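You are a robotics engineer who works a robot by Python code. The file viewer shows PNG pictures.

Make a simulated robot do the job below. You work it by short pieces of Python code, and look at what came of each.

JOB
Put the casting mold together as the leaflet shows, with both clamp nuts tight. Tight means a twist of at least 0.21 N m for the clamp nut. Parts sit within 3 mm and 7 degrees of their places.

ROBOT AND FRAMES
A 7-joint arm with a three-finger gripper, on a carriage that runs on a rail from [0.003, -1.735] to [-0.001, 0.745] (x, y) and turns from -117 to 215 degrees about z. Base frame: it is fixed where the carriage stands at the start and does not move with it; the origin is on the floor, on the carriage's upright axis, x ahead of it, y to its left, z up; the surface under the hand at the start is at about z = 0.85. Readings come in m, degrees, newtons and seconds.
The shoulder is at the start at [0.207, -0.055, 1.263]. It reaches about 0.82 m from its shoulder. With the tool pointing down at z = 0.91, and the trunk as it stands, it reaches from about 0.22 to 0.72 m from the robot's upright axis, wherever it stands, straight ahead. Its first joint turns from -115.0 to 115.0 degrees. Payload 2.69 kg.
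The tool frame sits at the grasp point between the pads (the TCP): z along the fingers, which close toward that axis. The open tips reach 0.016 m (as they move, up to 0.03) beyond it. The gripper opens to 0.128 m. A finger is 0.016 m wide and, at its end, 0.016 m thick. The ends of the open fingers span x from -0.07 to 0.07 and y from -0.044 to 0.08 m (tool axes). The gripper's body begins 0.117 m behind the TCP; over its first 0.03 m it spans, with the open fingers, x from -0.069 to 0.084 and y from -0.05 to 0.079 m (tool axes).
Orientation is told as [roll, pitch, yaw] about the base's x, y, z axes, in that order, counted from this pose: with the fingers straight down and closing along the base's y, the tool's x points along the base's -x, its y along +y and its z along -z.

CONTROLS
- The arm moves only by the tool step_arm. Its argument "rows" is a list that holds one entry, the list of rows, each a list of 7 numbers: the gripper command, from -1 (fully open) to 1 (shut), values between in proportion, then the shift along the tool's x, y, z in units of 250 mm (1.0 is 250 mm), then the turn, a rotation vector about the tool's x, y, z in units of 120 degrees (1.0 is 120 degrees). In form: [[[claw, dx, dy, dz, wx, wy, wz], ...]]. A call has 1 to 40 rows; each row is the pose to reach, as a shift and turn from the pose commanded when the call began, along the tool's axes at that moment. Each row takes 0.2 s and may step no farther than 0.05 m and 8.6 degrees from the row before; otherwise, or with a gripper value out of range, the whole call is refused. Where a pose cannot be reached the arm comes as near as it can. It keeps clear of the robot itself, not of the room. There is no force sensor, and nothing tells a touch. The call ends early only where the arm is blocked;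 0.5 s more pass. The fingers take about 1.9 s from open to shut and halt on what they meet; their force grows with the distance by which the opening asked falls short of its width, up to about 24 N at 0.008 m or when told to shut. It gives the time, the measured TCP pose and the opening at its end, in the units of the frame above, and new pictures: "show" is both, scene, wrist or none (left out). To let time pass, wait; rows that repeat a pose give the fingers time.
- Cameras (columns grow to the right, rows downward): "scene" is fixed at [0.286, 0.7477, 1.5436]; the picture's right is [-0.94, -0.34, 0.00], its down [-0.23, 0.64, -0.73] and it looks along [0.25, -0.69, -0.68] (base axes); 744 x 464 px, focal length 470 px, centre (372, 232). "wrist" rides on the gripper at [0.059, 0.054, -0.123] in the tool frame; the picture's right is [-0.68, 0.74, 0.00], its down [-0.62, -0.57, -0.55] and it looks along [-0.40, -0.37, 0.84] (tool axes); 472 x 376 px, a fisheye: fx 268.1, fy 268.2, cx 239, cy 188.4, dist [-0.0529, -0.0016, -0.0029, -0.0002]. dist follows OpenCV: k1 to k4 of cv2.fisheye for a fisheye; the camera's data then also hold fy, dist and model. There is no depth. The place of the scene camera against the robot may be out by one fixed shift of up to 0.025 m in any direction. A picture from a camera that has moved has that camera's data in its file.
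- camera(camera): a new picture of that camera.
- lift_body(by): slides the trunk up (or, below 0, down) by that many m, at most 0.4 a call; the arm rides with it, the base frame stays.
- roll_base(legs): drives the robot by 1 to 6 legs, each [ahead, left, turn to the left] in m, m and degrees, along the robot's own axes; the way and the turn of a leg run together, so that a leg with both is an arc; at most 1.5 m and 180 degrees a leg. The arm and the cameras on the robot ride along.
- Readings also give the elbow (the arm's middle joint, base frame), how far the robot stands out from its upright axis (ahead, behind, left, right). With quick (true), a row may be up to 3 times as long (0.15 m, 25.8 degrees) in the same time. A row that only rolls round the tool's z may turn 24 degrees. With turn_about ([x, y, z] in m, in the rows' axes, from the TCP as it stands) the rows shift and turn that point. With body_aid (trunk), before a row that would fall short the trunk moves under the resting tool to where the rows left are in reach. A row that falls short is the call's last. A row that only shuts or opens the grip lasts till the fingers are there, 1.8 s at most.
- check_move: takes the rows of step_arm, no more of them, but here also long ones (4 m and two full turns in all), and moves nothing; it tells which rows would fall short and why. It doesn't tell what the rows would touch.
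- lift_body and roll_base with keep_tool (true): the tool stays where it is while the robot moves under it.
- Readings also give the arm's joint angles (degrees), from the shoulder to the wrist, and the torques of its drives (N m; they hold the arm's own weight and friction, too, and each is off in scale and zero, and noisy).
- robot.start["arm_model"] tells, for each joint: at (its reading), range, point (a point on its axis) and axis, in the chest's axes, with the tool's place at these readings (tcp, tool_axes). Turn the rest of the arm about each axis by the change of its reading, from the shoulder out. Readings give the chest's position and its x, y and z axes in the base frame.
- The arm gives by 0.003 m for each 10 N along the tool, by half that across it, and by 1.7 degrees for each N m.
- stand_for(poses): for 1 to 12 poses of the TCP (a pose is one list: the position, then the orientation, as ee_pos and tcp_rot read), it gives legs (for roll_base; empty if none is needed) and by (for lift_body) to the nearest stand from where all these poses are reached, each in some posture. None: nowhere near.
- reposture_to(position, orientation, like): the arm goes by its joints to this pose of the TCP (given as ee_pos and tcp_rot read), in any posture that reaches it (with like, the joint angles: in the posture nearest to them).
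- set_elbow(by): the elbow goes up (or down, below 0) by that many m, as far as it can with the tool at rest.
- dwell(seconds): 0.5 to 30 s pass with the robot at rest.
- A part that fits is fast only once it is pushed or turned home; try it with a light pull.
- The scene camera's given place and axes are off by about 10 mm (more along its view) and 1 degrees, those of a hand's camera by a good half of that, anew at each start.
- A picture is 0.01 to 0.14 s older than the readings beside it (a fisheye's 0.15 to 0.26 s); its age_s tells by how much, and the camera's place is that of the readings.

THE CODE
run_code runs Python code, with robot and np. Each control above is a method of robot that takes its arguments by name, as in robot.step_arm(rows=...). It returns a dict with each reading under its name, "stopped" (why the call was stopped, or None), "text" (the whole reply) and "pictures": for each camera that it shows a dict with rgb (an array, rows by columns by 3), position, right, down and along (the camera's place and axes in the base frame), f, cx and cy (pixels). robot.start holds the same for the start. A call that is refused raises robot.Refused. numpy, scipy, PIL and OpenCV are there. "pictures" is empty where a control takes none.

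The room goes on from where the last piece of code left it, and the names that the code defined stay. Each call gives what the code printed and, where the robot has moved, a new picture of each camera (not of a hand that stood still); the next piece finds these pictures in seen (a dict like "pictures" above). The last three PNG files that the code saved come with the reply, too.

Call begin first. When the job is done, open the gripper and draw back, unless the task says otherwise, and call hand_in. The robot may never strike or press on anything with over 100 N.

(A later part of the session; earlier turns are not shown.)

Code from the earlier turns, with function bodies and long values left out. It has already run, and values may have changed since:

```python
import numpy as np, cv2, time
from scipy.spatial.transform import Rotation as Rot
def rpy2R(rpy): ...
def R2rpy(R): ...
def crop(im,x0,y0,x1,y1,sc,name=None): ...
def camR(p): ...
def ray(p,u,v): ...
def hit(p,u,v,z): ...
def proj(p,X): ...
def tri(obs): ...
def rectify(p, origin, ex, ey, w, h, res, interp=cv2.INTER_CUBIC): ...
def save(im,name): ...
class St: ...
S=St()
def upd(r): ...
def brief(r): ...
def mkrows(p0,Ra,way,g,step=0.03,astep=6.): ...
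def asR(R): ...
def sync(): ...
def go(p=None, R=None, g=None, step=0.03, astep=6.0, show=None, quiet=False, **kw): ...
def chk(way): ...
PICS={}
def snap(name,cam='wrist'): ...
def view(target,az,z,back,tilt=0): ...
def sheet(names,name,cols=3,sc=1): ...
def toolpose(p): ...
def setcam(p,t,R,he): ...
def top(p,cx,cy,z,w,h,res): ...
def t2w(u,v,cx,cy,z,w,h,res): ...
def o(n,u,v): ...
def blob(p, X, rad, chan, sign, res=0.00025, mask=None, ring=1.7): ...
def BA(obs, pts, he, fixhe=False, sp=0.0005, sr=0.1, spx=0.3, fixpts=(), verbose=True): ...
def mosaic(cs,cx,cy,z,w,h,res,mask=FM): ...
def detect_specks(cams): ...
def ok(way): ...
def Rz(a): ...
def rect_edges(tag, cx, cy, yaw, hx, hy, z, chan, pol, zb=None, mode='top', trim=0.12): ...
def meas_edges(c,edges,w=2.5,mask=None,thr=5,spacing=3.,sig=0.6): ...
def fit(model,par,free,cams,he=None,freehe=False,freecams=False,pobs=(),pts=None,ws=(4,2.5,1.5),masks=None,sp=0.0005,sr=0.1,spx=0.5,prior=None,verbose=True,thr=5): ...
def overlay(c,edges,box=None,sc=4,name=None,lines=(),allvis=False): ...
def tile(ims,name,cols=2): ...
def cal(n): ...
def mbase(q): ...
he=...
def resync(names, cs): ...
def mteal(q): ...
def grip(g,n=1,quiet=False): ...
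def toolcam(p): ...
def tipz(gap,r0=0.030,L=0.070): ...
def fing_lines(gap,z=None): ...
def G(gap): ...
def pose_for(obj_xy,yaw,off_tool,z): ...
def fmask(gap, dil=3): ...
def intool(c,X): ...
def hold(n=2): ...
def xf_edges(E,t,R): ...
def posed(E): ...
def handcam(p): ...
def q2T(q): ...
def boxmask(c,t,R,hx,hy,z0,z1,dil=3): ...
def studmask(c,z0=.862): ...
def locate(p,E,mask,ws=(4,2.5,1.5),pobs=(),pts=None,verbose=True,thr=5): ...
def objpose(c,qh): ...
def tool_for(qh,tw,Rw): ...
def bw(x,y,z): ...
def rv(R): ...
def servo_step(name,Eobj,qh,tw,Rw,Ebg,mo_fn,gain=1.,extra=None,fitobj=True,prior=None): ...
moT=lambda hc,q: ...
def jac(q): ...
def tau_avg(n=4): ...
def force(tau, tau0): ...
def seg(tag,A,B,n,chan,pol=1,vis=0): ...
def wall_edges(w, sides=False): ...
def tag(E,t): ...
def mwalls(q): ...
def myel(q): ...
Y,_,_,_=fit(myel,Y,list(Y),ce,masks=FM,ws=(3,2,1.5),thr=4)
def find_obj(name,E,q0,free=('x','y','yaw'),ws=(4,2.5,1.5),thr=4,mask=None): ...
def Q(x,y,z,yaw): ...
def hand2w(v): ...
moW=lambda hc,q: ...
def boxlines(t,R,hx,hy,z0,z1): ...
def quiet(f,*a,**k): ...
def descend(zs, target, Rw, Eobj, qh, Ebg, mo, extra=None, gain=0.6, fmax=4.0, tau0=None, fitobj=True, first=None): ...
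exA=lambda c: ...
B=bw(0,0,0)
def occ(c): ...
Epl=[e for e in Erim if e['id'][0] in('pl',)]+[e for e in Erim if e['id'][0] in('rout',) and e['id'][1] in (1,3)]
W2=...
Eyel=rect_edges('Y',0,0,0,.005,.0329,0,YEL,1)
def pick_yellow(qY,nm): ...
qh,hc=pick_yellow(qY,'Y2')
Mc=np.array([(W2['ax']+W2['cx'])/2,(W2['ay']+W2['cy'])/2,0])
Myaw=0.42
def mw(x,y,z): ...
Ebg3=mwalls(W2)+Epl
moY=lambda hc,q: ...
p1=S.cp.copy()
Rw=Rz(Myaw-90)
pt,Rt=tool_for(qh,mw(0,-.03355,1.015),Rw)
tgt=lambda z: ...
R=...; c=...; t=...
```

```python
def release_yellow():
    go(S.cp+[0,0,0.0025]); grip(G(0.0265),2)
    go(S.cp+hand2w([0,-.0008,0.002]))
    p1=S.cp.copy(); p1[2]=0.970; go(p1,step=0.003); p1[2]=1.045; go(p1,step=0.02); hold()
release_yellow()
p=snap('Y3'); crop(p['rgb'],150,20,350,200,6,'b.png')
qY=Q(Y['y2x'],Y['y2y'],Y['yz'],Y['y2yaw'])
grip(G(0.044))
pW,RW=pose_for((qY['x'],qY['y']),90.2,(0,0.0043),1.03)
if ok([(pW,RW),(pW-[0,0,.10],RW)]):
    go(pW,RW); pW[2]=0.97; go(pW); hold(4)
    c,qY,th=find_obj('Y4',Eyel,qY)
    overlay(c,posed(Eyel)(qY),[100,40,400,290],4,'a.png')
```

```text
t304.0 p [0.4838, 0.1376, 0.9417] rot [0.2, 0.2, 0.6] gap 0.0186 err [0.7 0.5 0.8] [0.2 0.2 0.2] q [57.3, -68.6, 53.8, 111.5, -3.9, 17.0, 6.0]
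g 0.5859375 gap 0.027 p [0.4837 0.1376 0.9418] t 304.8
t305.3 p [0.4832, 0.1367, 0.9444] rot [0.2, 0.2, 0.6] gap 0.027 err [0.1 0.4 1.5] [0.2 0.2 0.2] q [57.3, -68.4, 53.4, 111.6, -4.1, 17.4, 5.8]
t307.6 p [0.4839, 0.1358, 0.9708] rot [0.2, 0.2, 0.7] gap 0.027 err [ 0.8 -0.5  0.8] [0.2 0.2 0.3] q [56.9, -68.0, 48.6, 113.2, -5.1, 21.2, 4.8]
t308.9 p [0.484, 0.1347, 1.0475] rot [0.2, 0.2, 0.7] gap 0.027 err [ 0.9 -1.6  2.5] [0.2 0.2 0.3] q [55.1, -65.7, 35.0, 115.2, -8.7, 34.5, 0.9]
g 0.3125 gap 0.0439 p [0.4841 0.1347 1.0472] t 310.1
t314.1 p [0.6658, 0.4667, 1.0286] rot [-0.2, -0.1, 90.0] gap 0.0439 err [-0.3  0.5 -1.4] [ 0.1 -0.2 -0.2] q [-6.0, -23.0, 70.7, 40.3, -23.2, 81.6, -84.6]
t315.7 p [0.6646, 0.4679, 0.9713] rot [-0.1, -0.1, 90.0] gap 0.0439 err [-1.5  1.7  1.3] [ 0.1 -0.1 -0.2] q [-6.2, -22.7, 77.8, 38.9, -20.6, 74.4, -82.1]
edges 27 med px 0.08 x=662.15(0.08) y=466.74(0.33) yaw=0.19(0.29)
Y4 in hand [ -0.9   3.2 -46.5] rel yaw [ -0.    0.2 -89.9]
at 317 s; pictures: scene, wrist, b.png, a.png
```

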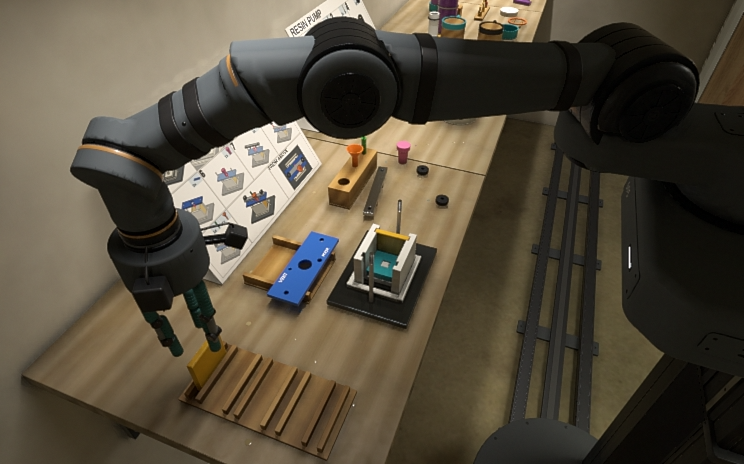

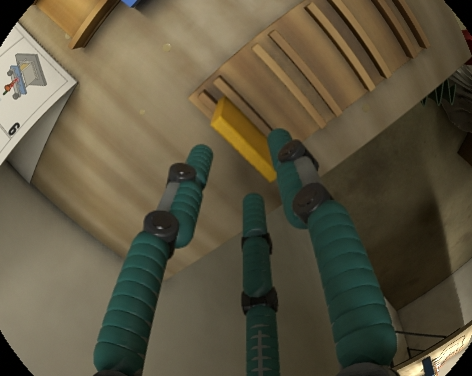

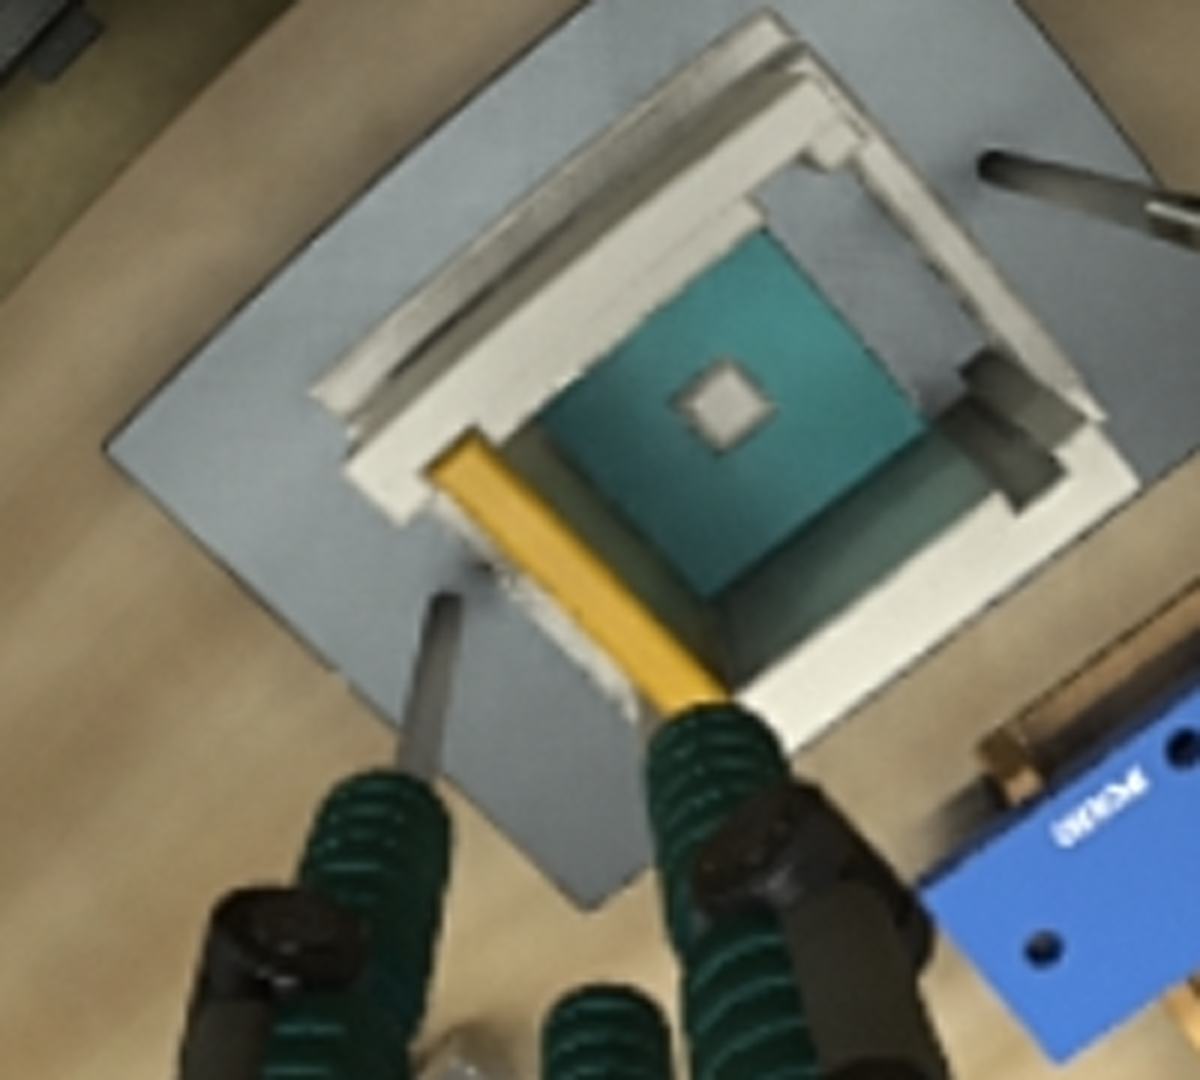

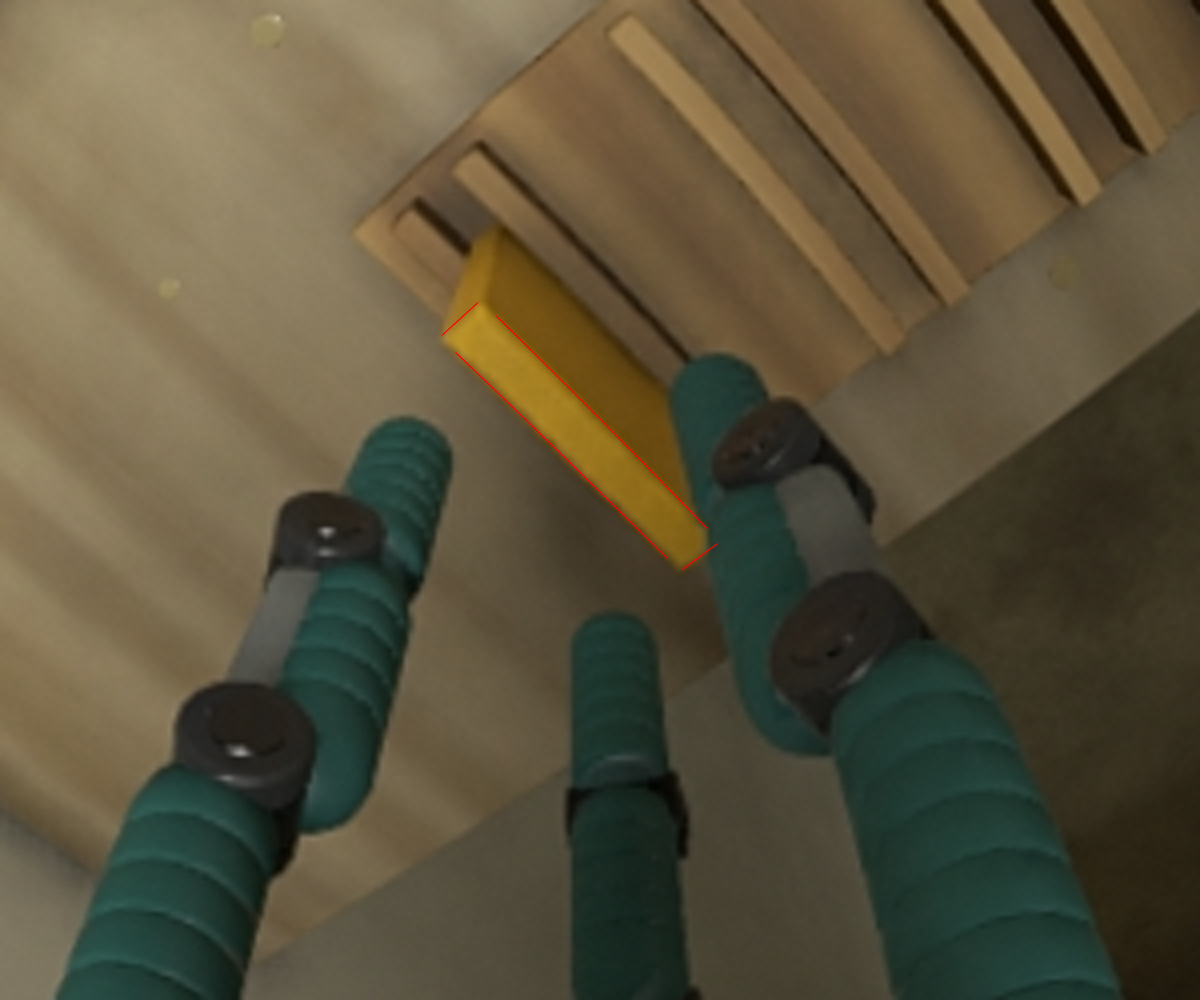

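```python
qh,hc=pick_yellow(qY,'Y5')
assert abs(S.gap-.0186)<.002
hc['rgb']=(255*(hc['rgb']/255.)**0.7).astype(np.uint8)
overlay(hc,posed(Eyel)(qh),[170,80,320,230],7,'a.png',lines=boxlines(*q2T(qh),.005,.0329,-.068,0))
qh.update(angx=0,angy=0,y=.0043,yaw=-90.)
go([0.62,0.45,1.05]); go([0.52,0.40,1.11])
r=robot.roll_base(legs=[[0,-0.17,0]]); upd(r); sync(); print(r['text'])
Rw=Rz(Myaw+90)
pt,Rt=tool_for(qh,mw(0,.03355,1.08),Rw)
print(ok([(pt,Rt),(pt-[0,0,.15],Rt)]))
```

```text
t317.7 p [0.6664, 0.4652, 0.9328] rot [-0.1, -0.1, 89.9] gap 0.0439 err [ 0.3 -1.  -0.2] [ 0.1 -0.1 -0.3] q [-8.5, -19.5, 83.6, 35.0, -19.8, 72.1, -82.2]
edges 23 med px 0.2 x=661.90(0.08) y=465.99(0.19) yaw=0.08(0.31)
Y5a0 in hand [ 0.5  4.8 -8.6] rel yaw [  0.    0.2 -89.9]
g 0.515625 gap 0.0309 p [0.6663 0.4653 0.9331] t 319.4
g 0.640625 gap 0.023 p [0.6663 0.4653 0.9331] t 320.0
g 0.703125 gap 0.0191 p [0.6663 0.4653 0.9331] t 320.6
g 0.765625 gap 0.0183 p [0.6662 0.4653 0.933 ] t 321.2
g 0.890625 gap 0.0183 p [0.6662 0.4652 0.9329] t 321.8
[-0.31 -0.01 -0.14 -0.02 -0.02 -0.  ]
t323.8 p [0.6667, 0.4652, 0.9605] rot [-0.1, -0.1, 89.9] gap 0.0183 err [ 0.6 -1.   0.5] [ 0.1 -0.1 -0.3] q [-5.6, -23.2, 81.1, 35.5, -20.7, 74.6, -82.3]
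t324.9 p [0.6665, 0.4651, 1.0014] rot [-0.2, -0.1, 90.0] gap 0.0183 err [ 0.4 -1.1  1.4] [ 0.1 -0.2 -0.2] q [-5.1, -23.9, 75.5, 38.0, -22.0, 78.3, -83.4]
edges 10 med px 0.19 x=0.49(0.21) y=4.61(0.40) z=-8.67(0.50) angx=-0.02(0.50) angy=0.04(0.50) yaw=-89.67(1.09)
t327.0 p [0.6195, 0.45, 1.0496] rot [-0.1, -0.1, 90.0] gap 0.0183 err [-0.5  0.  -0.4] [ 0.1 -0.1 -0.2] q [9.1, -43.0, 60.5, 59.0, -19.5, 71.0, -76.0]
t328.6 p [0.5209, 0.3998, 1.1103] rot [-0.1, -0.1, 90.0] gap 0.0183 err [ 0.9 -0.2  0.3] [ 0.1 -0.1 -0.2] q [27.6, -67.6, 39.8, 86.5, -16.8, 62.8, -67.2]
t: 330.7
ee_pos: [0.5207, 0.2341, 1.1103]
tcp_rot: [-0.2, -0.1, 90.0]
finger_gap: 0.0183
joint angles: [27.6, -67.7, 39.8, 86.5, -16.8, 62.6, -67.1]
joint torques: [-0.21, -0.92, -14.91, -5.54, -0.02, 0.13, -0.05]
elbow: [0.3617, 0.0972, 1.5004]
trunk travel left (down, up): [-0.919, 0.071]
robot x, y, heading: [0.0011, 0.0336, -0.1]
stands out: [0.574, 0.218, 0.919, 1.982]
chest position: [-0.0011, 0.0366, 1.3021]
chest axes: [[1.0, -0.0016, 0.0], [0.0016, 1.0, -0.0005], [0.0, 0.0005, 1.0]]
True
at 331 s; pictures: scene, wrist, a.png
```

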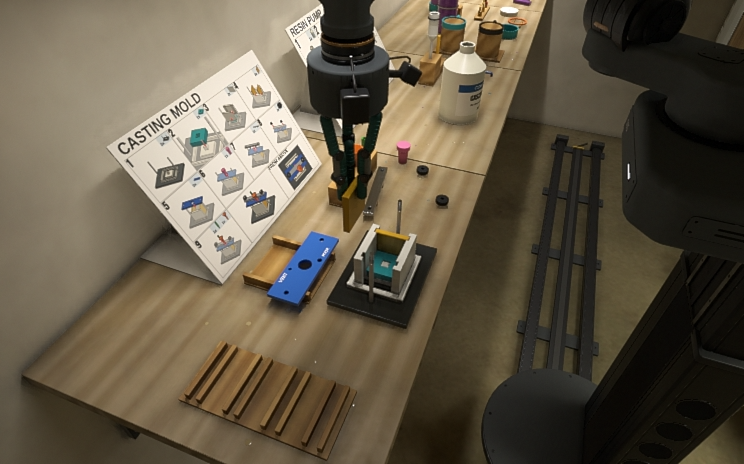

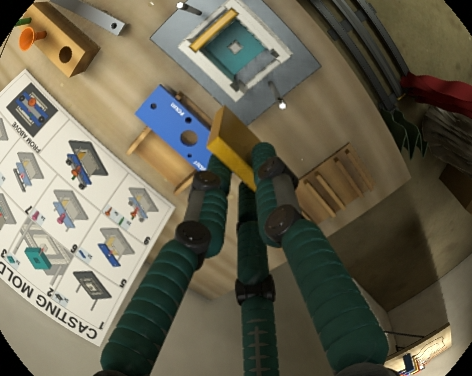

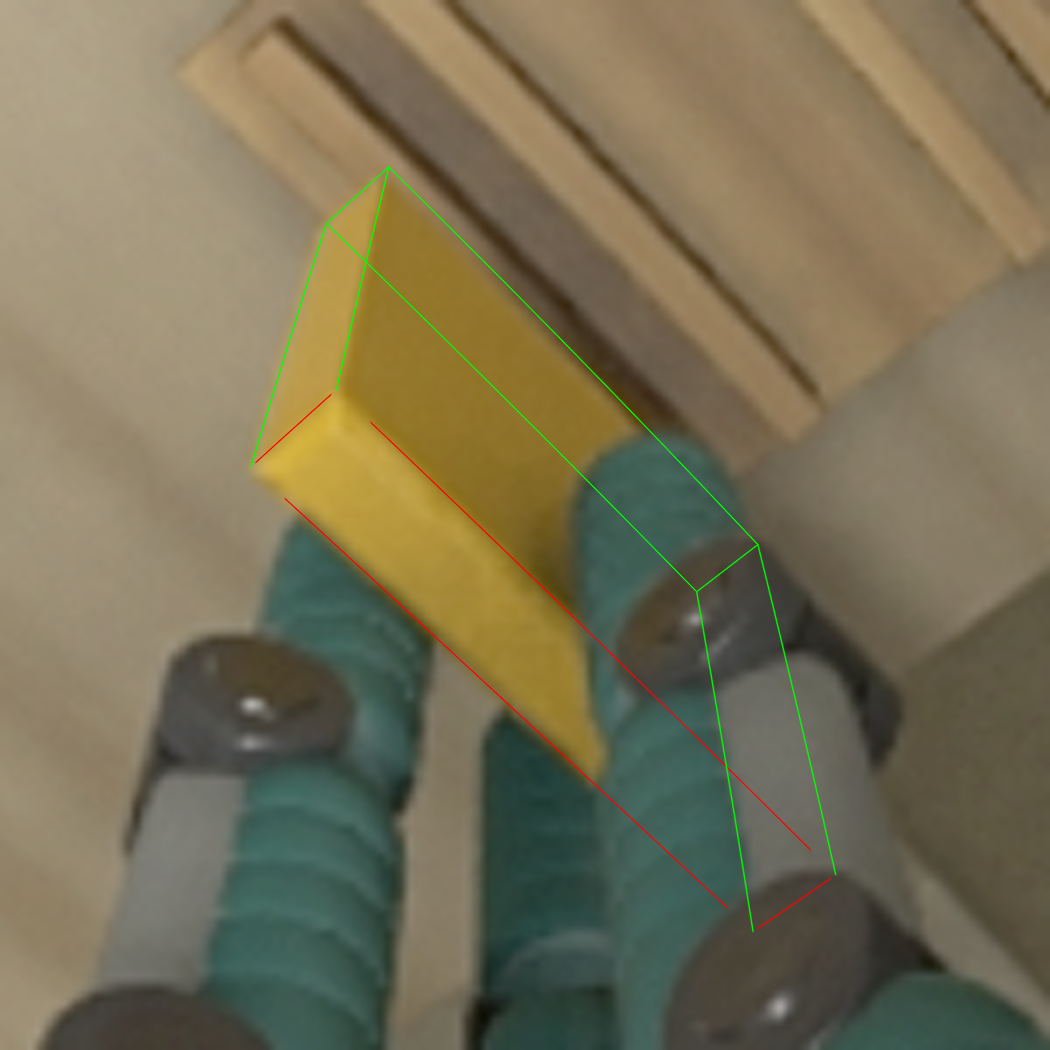

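```python
go(pt+[0,0,.01],Rt); hold(); snap('Y6')
pt,Rt=tool_for(qh,mw(0,.03355,1.015),Rw); go(pt,Rt,step=0.015); hold(); snap('Y7')
cy={n:cal(n) for n in ['Y6','Y7']}; my={n:fmask(S.gap)|studmask(c)|moY(handcam(PICS[n]),qh) for n,c in cy.items()}
cy['Y3']=cal('Y3'); my['Y3']=fmask(.027)|studmask(cy['Y3'])
W3,_,cy,_=fit(lambda q:mwalls(q)+Epl,W2,['ax','ay','ayaw','cx','cy','cyaw'],cy,he=he,freecams=True,masks=my,ws=(3,2,1.5),thr=4)
print({k:round(W2[k]*(1 if 'yaw' in k else 1e3),2) for k in ['ax','ay','ayaw','cx','cy','cyaw']})
t,R=objpose(cy['Y7'],qh)
overlay(cy['Y7'],mwalls(W3)+Epl+xf_edges(Eyel,t,R),[150,40,350,230],7,'a.png',lines=boxlines(t,R,.005,.033,-.068,0))
print((t-mw(0,.03355,1.015))*1e3,rv(R@Rw.T))
```

```text
t334.4 p [0.4834, 0.2118, 1.0979] rot [-0.1, -0.3, -179.7] gap 0.0183 err [ 0.8 -0.9 -0.8] [ 0.1  0.3 -0.1] q [31.2, -72.7, 35.4, 98.7, -13.8, 53.6, -153.4]
t336.7 p [0.481, 0.2122, 1.023] rot [0.0, -0.3, -179.8] gap 0.0183 err [-1.6 -0.5 -0.7] [-0.   0.3 -0.2] q [32.5, -74.4, 45.1, 100.1, -10.0, 40.6, -149.3]
edges 402 med px 0.17 ax=518.08(0.12) ay=175.25(0.16) ayaw=180.45(0.13) cx=446.91(0.12) cy=174.72(0.17) cyaw=0.26(0.15)
pose rms [0.49 0.13 0.2  0.04 0.08 0.02]
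{'ax': np.float64(517.93), 'ay': np.float64(174.94), 'ayaw': np.float64(180.49), 'cx': np.float64(446.86), 'cy': np.float64(174.83), 'cyaw': np.float64(0.46)}
[-1.28327814 -0.48480863 -1.00968692] [-0.01492214  0.30654197 -0.22924351]
at 337 s; pictures: scene, wrist, a.png
```

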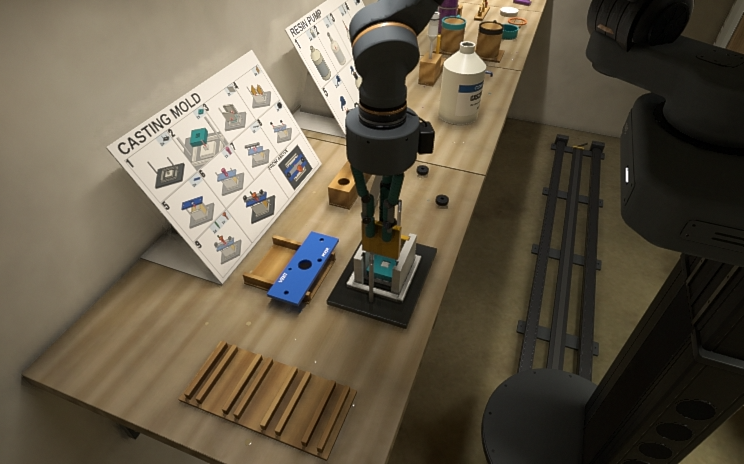

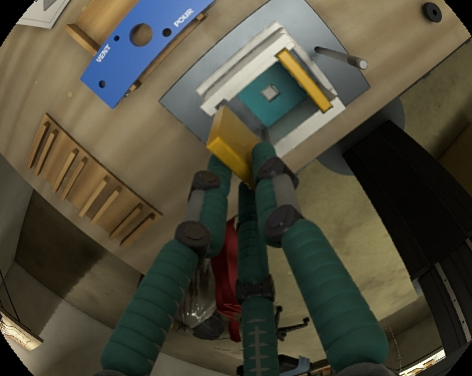

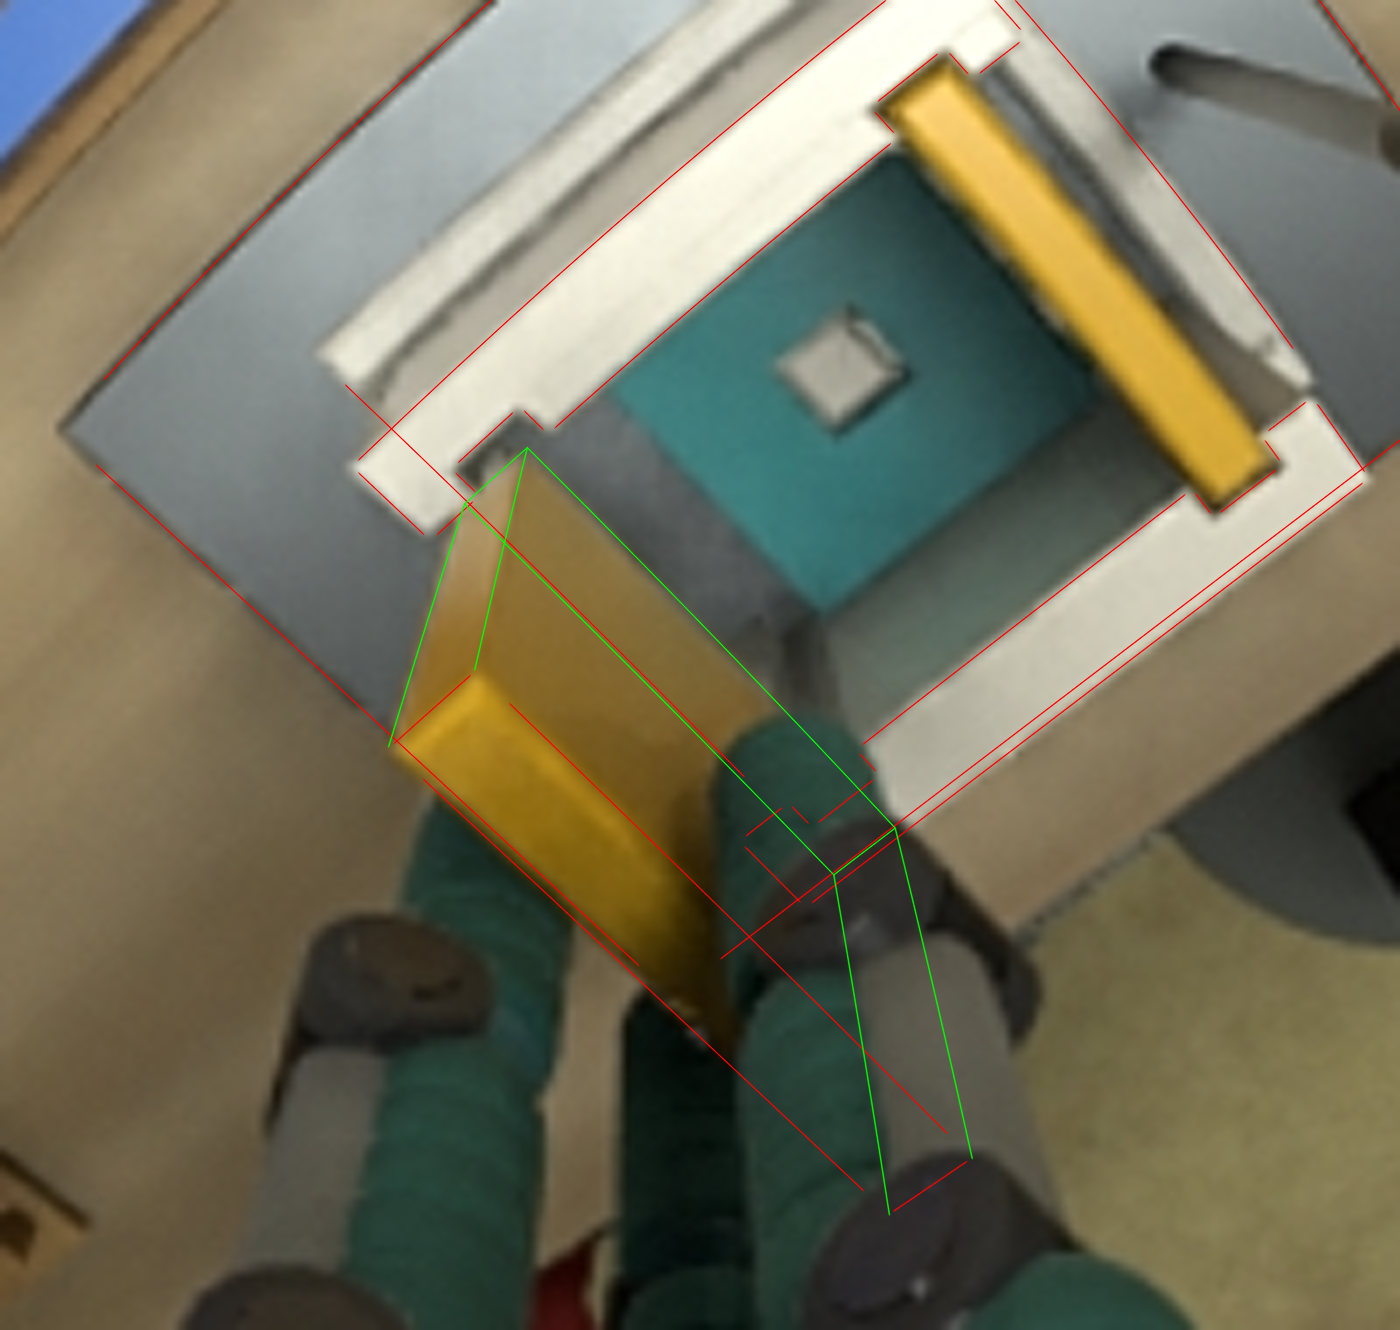

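```python
S.cR=Rot.from_rotvec(np.radians([0,0.28,-0.2])).as_matrix()@S.cR
Mc=np.array([(W3['ax']+W3['cx'])/2,(W3['ay']+W3['cy'])/2,0]); Myaw=0.4
Ebg3=mwalls(W3)+Epl
pt,Rt=tool_for(qh,mw(0.0006,.03385,1.013),Rw); go(pt,Rt); hold()
tgt=lambda z: mw(0,.03355,z)
c,q2,t,R=descend([1.011,1.009,1.007,1.0055,1.004,1.0025,1.001,.999,.996,.990],tgt,Rw,Eyel,qh,Ebg3,moY,fitobj=False,gain=0.5,fmax=3)
overlay(c,Ebg3+xf_edges(Eyel,t,R),[150,40,350,230],7,'a.png',lines=boxlines(t,R,.005,.033,-.068,0))
```

```text
t337.7 p [0.4822, 0.2132, 1.0213] rot [-0.3, 0.2, -179.2] gap 0.0183 err [-1.1  0.1 -0.4] [ 0.3 -0.2  0.4] q [32.7, -74.8, 45.2, 100.3, -10.1, 39.7, -149.1]
z1.0110 err [-0.3 -0.7 -0.6] rot [ 0.3 -0.1  0.3] F [0. 0. 0.] lag 1.2 inhand [np.float64(0.5), 4.3, np.float64(-8.7)] -90.0
z1.0090 err [ 0.7 -0.4 -0.8] rot [ 0.3 -0.1  0.2] F [0.2 0.2 0.3] lag -0.7 inhand [np.float64(0.5), 4.3, np.float64(-8.7)] -90.0
z1.0070 err [-0.4 -0.7 -1.1] rot [ 0.3 -0.1  0.3] F [ 0.1 -0.1  0. ] lag -0.2 inhand [np.float64(0.5), 4.3, np.float64(-8.7)] -90.0
z1.0055 err [ 0.3  0.7 -0.5] rot [ 0.2 -0.1  0.3] F [0.1 0.3 0.6] lag -0.2 inhand [np.float64(0.5), 4.3, np.float64(-8.7)] -90.0
z1.0040 err [ 0.3  0.5 -0.3] rot [ 0.3 -0.1  0.3] F [0.1 0.  0.5] lag -0.3 inhand [np.float64(0.5), 4.3, np.float64(-8.7)] -90.0
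z1.0025 err [ 0.3  0.5 -1. ] rot [ 0.3 -0.2  0.2] F [0.3 0.3 0. ] lag 0.2 inhand [np.float64(0.5), 4.3, np.float64(-8.7)] -90.0
z1.0010 err [-0.3 -0.6 -0.8] rot [ 0.3 -0.2  0.2] F [-0.  -0.  -0.3] lag 0.1 inhand [np.float64(0.5), 4.3, np.float64(-8.7)] -90.0
z0.9990 err [ 0.1 -0.2 -1.1] rot [ 0.3 -0.3  0.3] F [0.1 0.2 0.2] lag 0.4 inhand [np.float64(0.5), 4.3, np.float64(-8.7)] -90.0
z0.9960 err [ 0.1 -0.1 -1.1] rot [ 0.3 -0.2  0.2] F [ 0.3 -0.1  0.4] lag -0.4 inhand [np.float64(0.5), 4.3, np.float64(-8.7)] -90.0
z0.9900 err [ 0.2 -0.  -0.9] rot [ 0.3 -0.2  0.2] F [0.7 0.3 0.1] lag -0.3 inhand [np.float64(0.5), 4.3, np.float64(-8.7)] -90.0
at 350 s; pictures: scene, wrist, a.png
```

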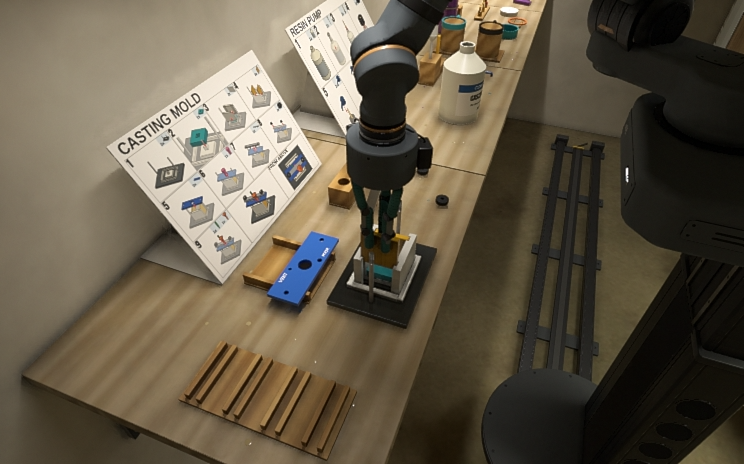

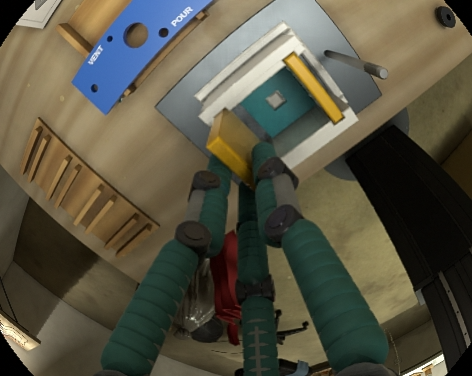

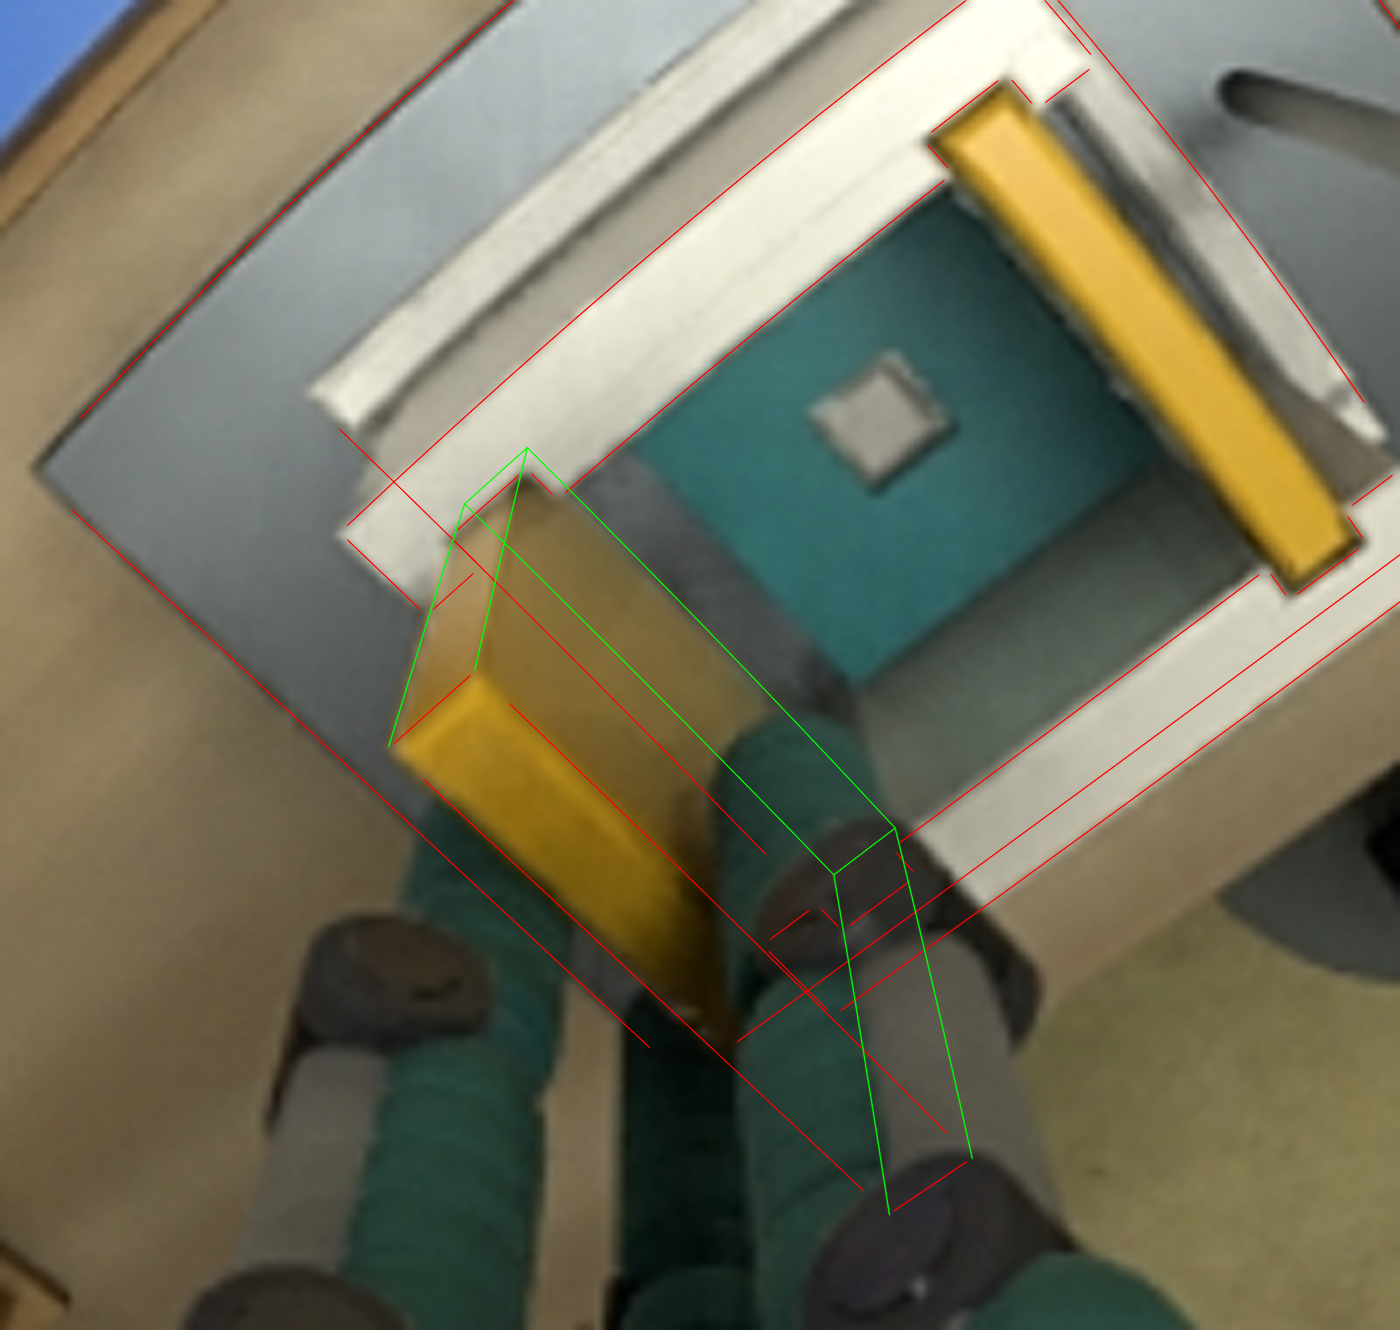

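```python
c,q2,t,R=descend([.985,.980,.975,.970,.965,.960,.956,.953,.950,.946,.943,.940,.937,.934,.932,.9305,.929,.9275],tgt,Rw,Eyel,qh,Ebg3,moY,fitobj=False,first=descend.e,gain=0.3,tau0=descend.tau0,fmax=4)
overlay(c,Ebg3+xf_edges(Eyel,t,R),[150,40,400,230],6,'a.png',lines=boxlines(t,R,.005,.033,-.068,0))
```

```text
z0.9850 err [-0.6 -0.5 -0.7] rot [ 0.4 -0.2  0.2] F [0.4 0.1 0.4] lag 0.7 inhand [np.float64(0.5), 4.3, np.float64(-8.7)] -90.0
z0.9800 err [-0.3 -0.3 -1.3] rot [ 0.4 -0.2  0.2] F [ 0.4  0.3 -0.6] lag -1.2 inhand [np.float64(0.5), 4.3, np.float64(-8.7)] -90.0
z0.9750 err [-0.  -0.  -1.3] rot [ 0.4 -0.2  0.2] F [ 0.1 -0.2  0.6] lag -0.6 inhand [np.float64(0.5), 4.3, np.float64(-8.7)] -90.0
z0.9700 err [-0.2 -0.1 -1.4] rot [ 0.4 -0.2  0.2] F [ 1.   0.7 -0.2] lag 0.1 inhand [np.float64(0.5), 4.3, np.float64(-8.7)] -90.0
z0.9650 err [ 0. -0. -1.] rot [ 0.4 -0.2  0.2] F [0.9 0.6 0.3] lag -0.4 inhand [np.float64(0.5), 4.3, np.float64(-8.7)] -90.0
z0.9600 err [-0.1 -0.2 -1.1] rot [ 0.4 -0.2  0.2] F [ 1.   0.8 -0.3] lag -0.9 inhand [np.float64(0.5), 4.3, np.float64(-8.7)] -90.0
z0.9560 err [-0.   0.  -1.4] rot [ 0.4 -0.2  0.2] F [ 0.9  0.2 -0.1] lag 0.0 inhand [np.float64(0.5), 4.3, np.float64(-8.7)] -90.0
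z0.9530 err [ 0.1 -0.  -1.6] rot [ 0.5 -0.2  0.2] F [ 0.9  0.5 -0.3] lag -0.7 inhand [np.float64(0.5), 4.3, np.float64(-8.7)] -90.0
z0.9500 err [-0.5  0.3 -1.5] rot [ 0.3 -0.2  0.2] F [ 0.5 -0.9 -0.7] lag -0.7 inhand [np.float64(0.5), 4.3, np.float64(-8.7)] -90.0
z0.9460 err [-0.4  0.  -1.7] rot [ 0.4 -0.2  0.3] F [ 1.1  0.4 -0.2] lag -0.2 inhand [np.float64(0.5), 4.3, np.float64(-8.7)] -90.0
z0.9430 err [-0.5  0.  -1.6] rot [ 0.4 -0.2  0.3] F [ 1.2  0.3 -0.3] lag -1.7 inhand [np.float64(0.5), 4.3, np.float64(-8.7)] -90.0
z0.9400 err [ 0.3  0.  -1.4] rot [ 0.5 -0.2  0.3] F [ 1.   0.4 -0.6] lag -0.4 inhand [np.float64(0.5), 4.3, np.float64(-8.7)] -90.0
z0.9370 err [ 0.3  0.4 -1.4] rot [ 0.3 -0.3  0.1] F [ 1.3 -1.1 -1.1] lag -0.2 inhand [np.float64(0.5), 4.3, np.float64(-8.7)] -90.0
z0.9340 err [ 0.3  0.1 -1.8] rot [ 0.4 -0.3  0.2] F [ 1.1  0.4 -0.1] lag -1.1 inhand [np.float64(0.5), 4.3, np.float64(-8.7)] -90.0
z0.9320 err [0.3 0.3 0.1] rot [ 0.3 -0.3  0.2] F [ 1.5 -1.   4.6] lag 0.7 inhand [np.float64(0.5), 4.3, np.float64(-8.7)] -90.0
contact
at 369 s; pictures: scene, wrist, a.png
```

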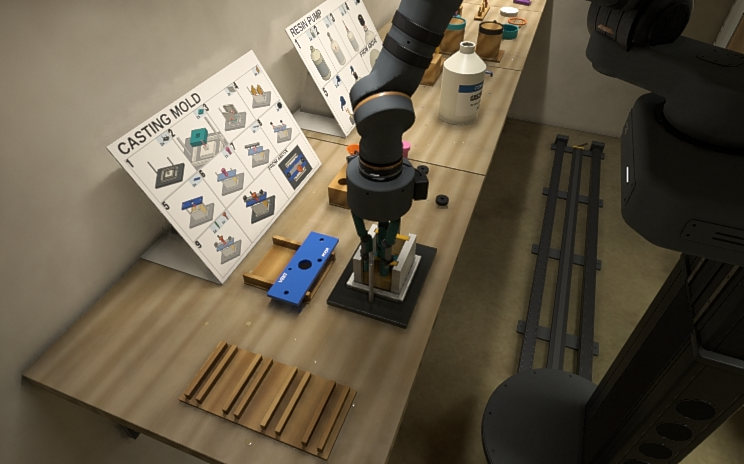

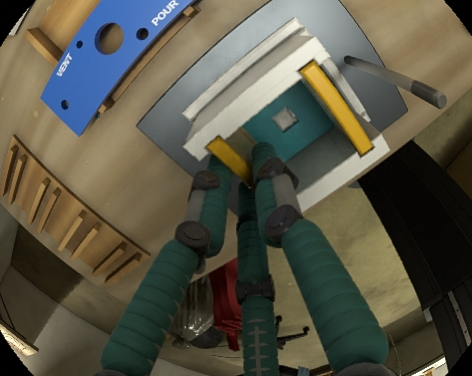

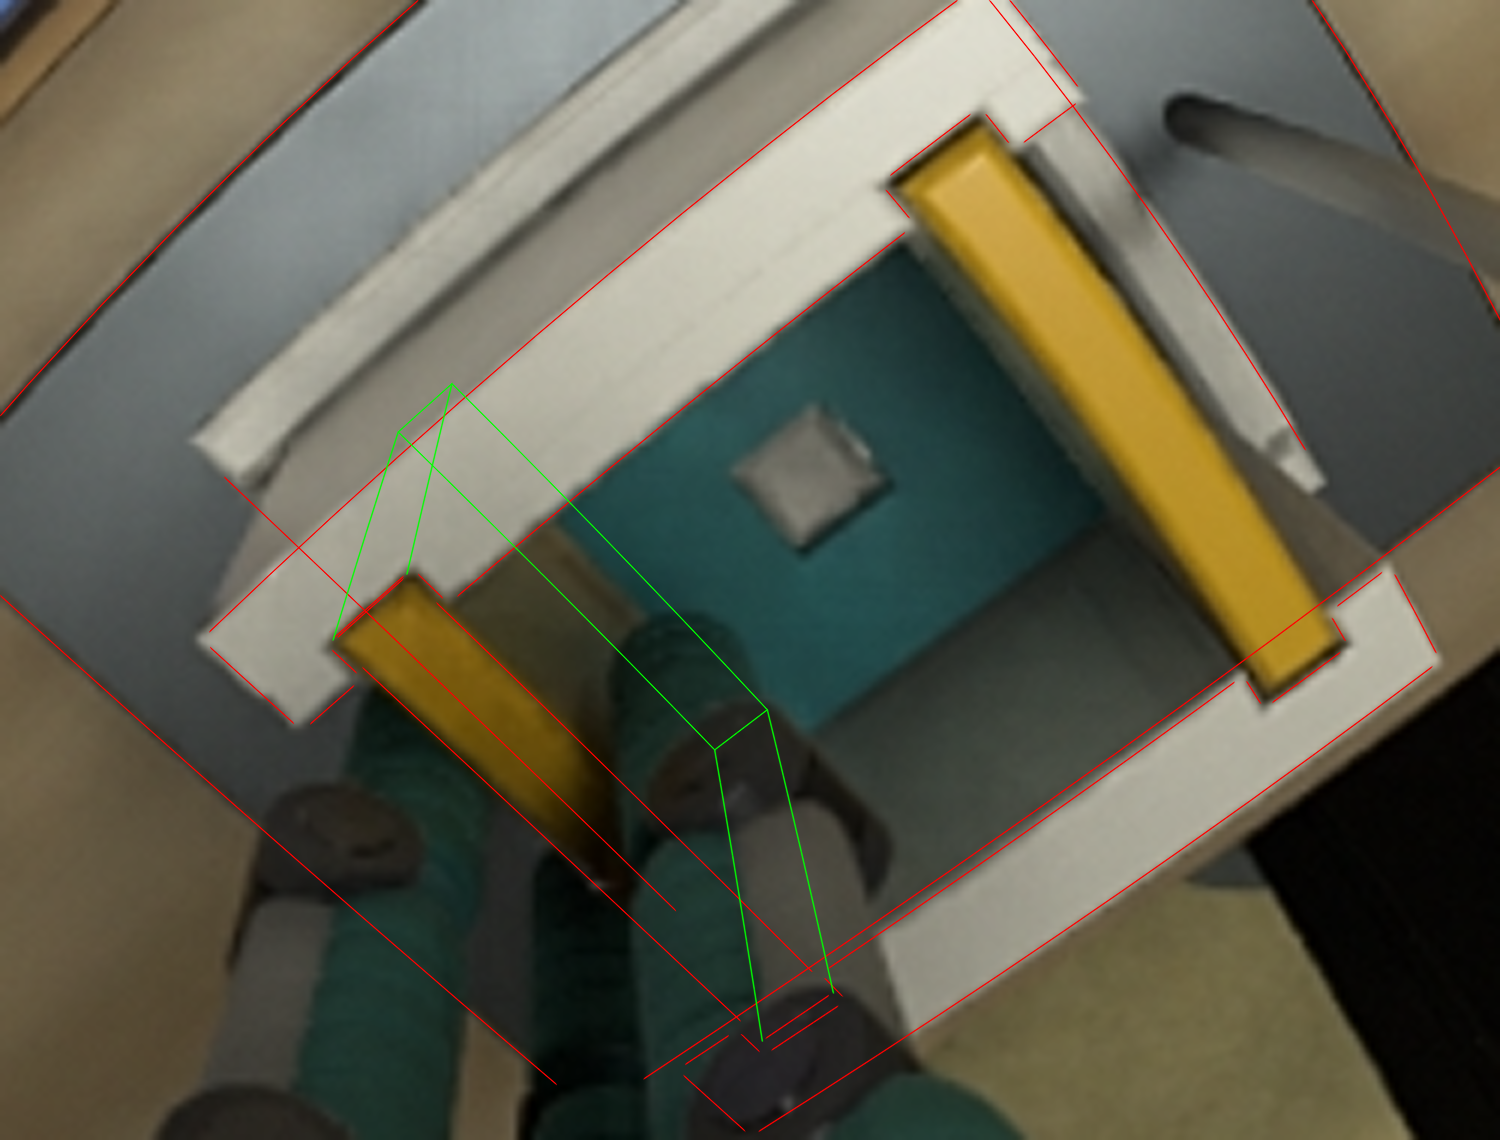

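```python
go(S.cp+[0,0,-0.001]); print(force(tau_avg(2),descend.tau0).round(1))
release_yellow()
grip(-1,2)
vs=[(B,130,1.04,-0.05,0),(B,90,1.04,-0.03,0),((.58,.2),45,1.04,0.0,0),((.62,.226),0,1.04,0.0,0),((.62,.226),-60,1.04,0.0,0),(B,-90,1.04,-0.03,0)]
for i,v in enumerate(vs):
    p_,R_=view(*v)
    if not ok([(p_,R_)]): continue
    r=go(p_,R_); hold()
    if r['stopped']: break
    snap('H%d'%i)
sheet([n for n in PICS if n[0]=='H'],'b.png')
def circ_edges(tagn,c,r,chan,pol,N=8,vis=0):
    E=[]
    for k in range(N):
        a=2*np.pi*k/N; n=np.array([np.cos(a),np.sin(a),0]); t=np.array([-n[1],n[0],0]); h=r*np.pi/N*0.8
        E.append(seg((tagn,k),np.array(c)+n*r-t*h,np.array(c)+n*r+t*h,n,chan,pol,vis))
    return E
BL=(-.3,0,1)
def lid_edges(q):
    E=rect_edges('lid',0,0,0,q['lhx'],q['lhy'],0,BL,1,trim=.06)
    E+=circ_edges('ctr',[0,0,0],q['rc'],BL,-1,12)
    for s_ in (1,-1): E+=circ_edges(('st',s_),[0,s_*q['ls'],0],q['rs'],BL,-1,6)
    E+=circ_edges('pour',[q['px'],q['py'],0],q['rp'],BL,-1,6)+circ_edges('vent',[q['vx'],q['vy'],0],q['rv'],BL,-1,5)
    return E
def mlid(q): return xf_edges(lid_edges(q),np.array([q['x'],q['y'],q['z']]),Rz(q['yaw']))
LD=dict(x=.6225,y=.226,z=.8817,yaw=.25,lhx=.029,lhy=.084,rc=.0125,ls=.072,rs=.0042,px=-.0203,py=-.020,rp=.0046,vx=.0203,vy=.020,rv=.0032)
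ch={n:cal(n) for n in PICS if n[0]=='H'}
```

```text
t369.8 p [0.4838, 0.2136, 0.9414] rot [-0.1, 0.2, -179.3] gap 0.0183 err [ 0.5 -0.3  1.7] [ 0.1 -0.2  0.3] q [32.2, -74.2, 58.0, 97.4, -7.1, 28.4, -146.1]
[ 1.1 -0.6  7.  -0.2  0.2 -0.1]
t370.8 p [0.4838, 0.2135, 0.9415] rot [-0.2, 0.2, -179.3] gap 0.0183 err [ 0.5 -0.4 -0.7] [ 0.2 -0.2  0.3] q [32.3, -74.4, 57.8, 97.6, -6.9, 28.2, -146.2]
g 0.5859375 gap 0.0266 p [0.4837 0.2134 0.9416] t 371.6
t372.1 p [0.484, 0.2147, 0.9438] rot [-0.4, 0.1, -179.2] gap 0.0266 err [ 0.7  0.  -0.4] [ 0.4 -0.1  0.4] q [32.4, -74.5, 57.6, 97.8, -6.9, 28.2, -146.1]
t374.2 p [0.4825, 0.214, 0.9691] rot [-0.4, 0.1, -179.2] gap 0.0266 err [-0.8 -0.7 -0.9] [ 0.4 -0.1  0.4] q [32.1, -74.3, 53.2, 99.3, -7.8, 31.5, -146.8]
t375.5 p [0.4835, 0.2129, 1.0434] rot [-0.4, 0.1, -179.2] gap 0.0266 err [ 0.2 -1.8 -1.6] [ 0.4 -0.1  0.4] q [30.6, -72.3, 41.5, 101.3, -10.9, 42.8, -150.2]
g -1 gap 0.1283 p [0.4832 0.2129 1.043 ] t 377.7
t378.5 p [0.4497, 0.2122, 1.0395] rot [-0.4, 0.4, 172.7] gap 0.1283 err [-0.8 -1.4 -0.5] [ 0.3 -0.4  0.1] q [32.9, -78.3, 39.4, 107.8, -9.9, 37.5, -136.8]
t380.8 p [0.4809, 0.2053, 1.0392] rot [0.1, 0.0, 132.7] gap 0.1283 err [-1.7  0.  -0.8] [-0.1  0.1  0.1] q [35.7, -77.4, 44.6, 98.6, -11.2, 43.0, -102.0]
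t383.4 p [0.5808, 0.2005, 1.0395] rot [0.2, -0.3, 87.8] gap 0.1283 err [ 0.8  0.5 -0.5] [0.3 0.2 0.2] q [26.2, -57.8, 52.9, 79.4, -14.5, 55.8, -71.3]
t385.9 p [0.6205, 0.2256, 1.0385] rot [0.3, -0.1, 42.6] gap 0.1283 err [ 0.5 -0.4 -1.5] [0.3 0.1 0. ] q [16.6, -46.3, 58.1, 67.4, -16.9, 63.9, -30.5]
t388.8 p [0.6181, 0.2252, 1.0397] rot [0.1, 0.1, -17.1] gap 0.1283 err [-1.9 -0.8 -0.3] [0.1 0.1 0.3] q [16.4, -46.2, 57.4, 68.0, -17.2, 63.9, 29.4]
t390.9 p [0.4844, 0.1435, 1.0399] rot [0.4, -0.2, -47.1] gap 0.1283 err [ 1.8 -1.8 -0.1] [ 0.1 -0.4  0.3] q [43.5, -78.8, 42.0, 104.4, -10.1, 38.3, 72.6]
at 391 s; pictures: scene, wrist, b.png
```

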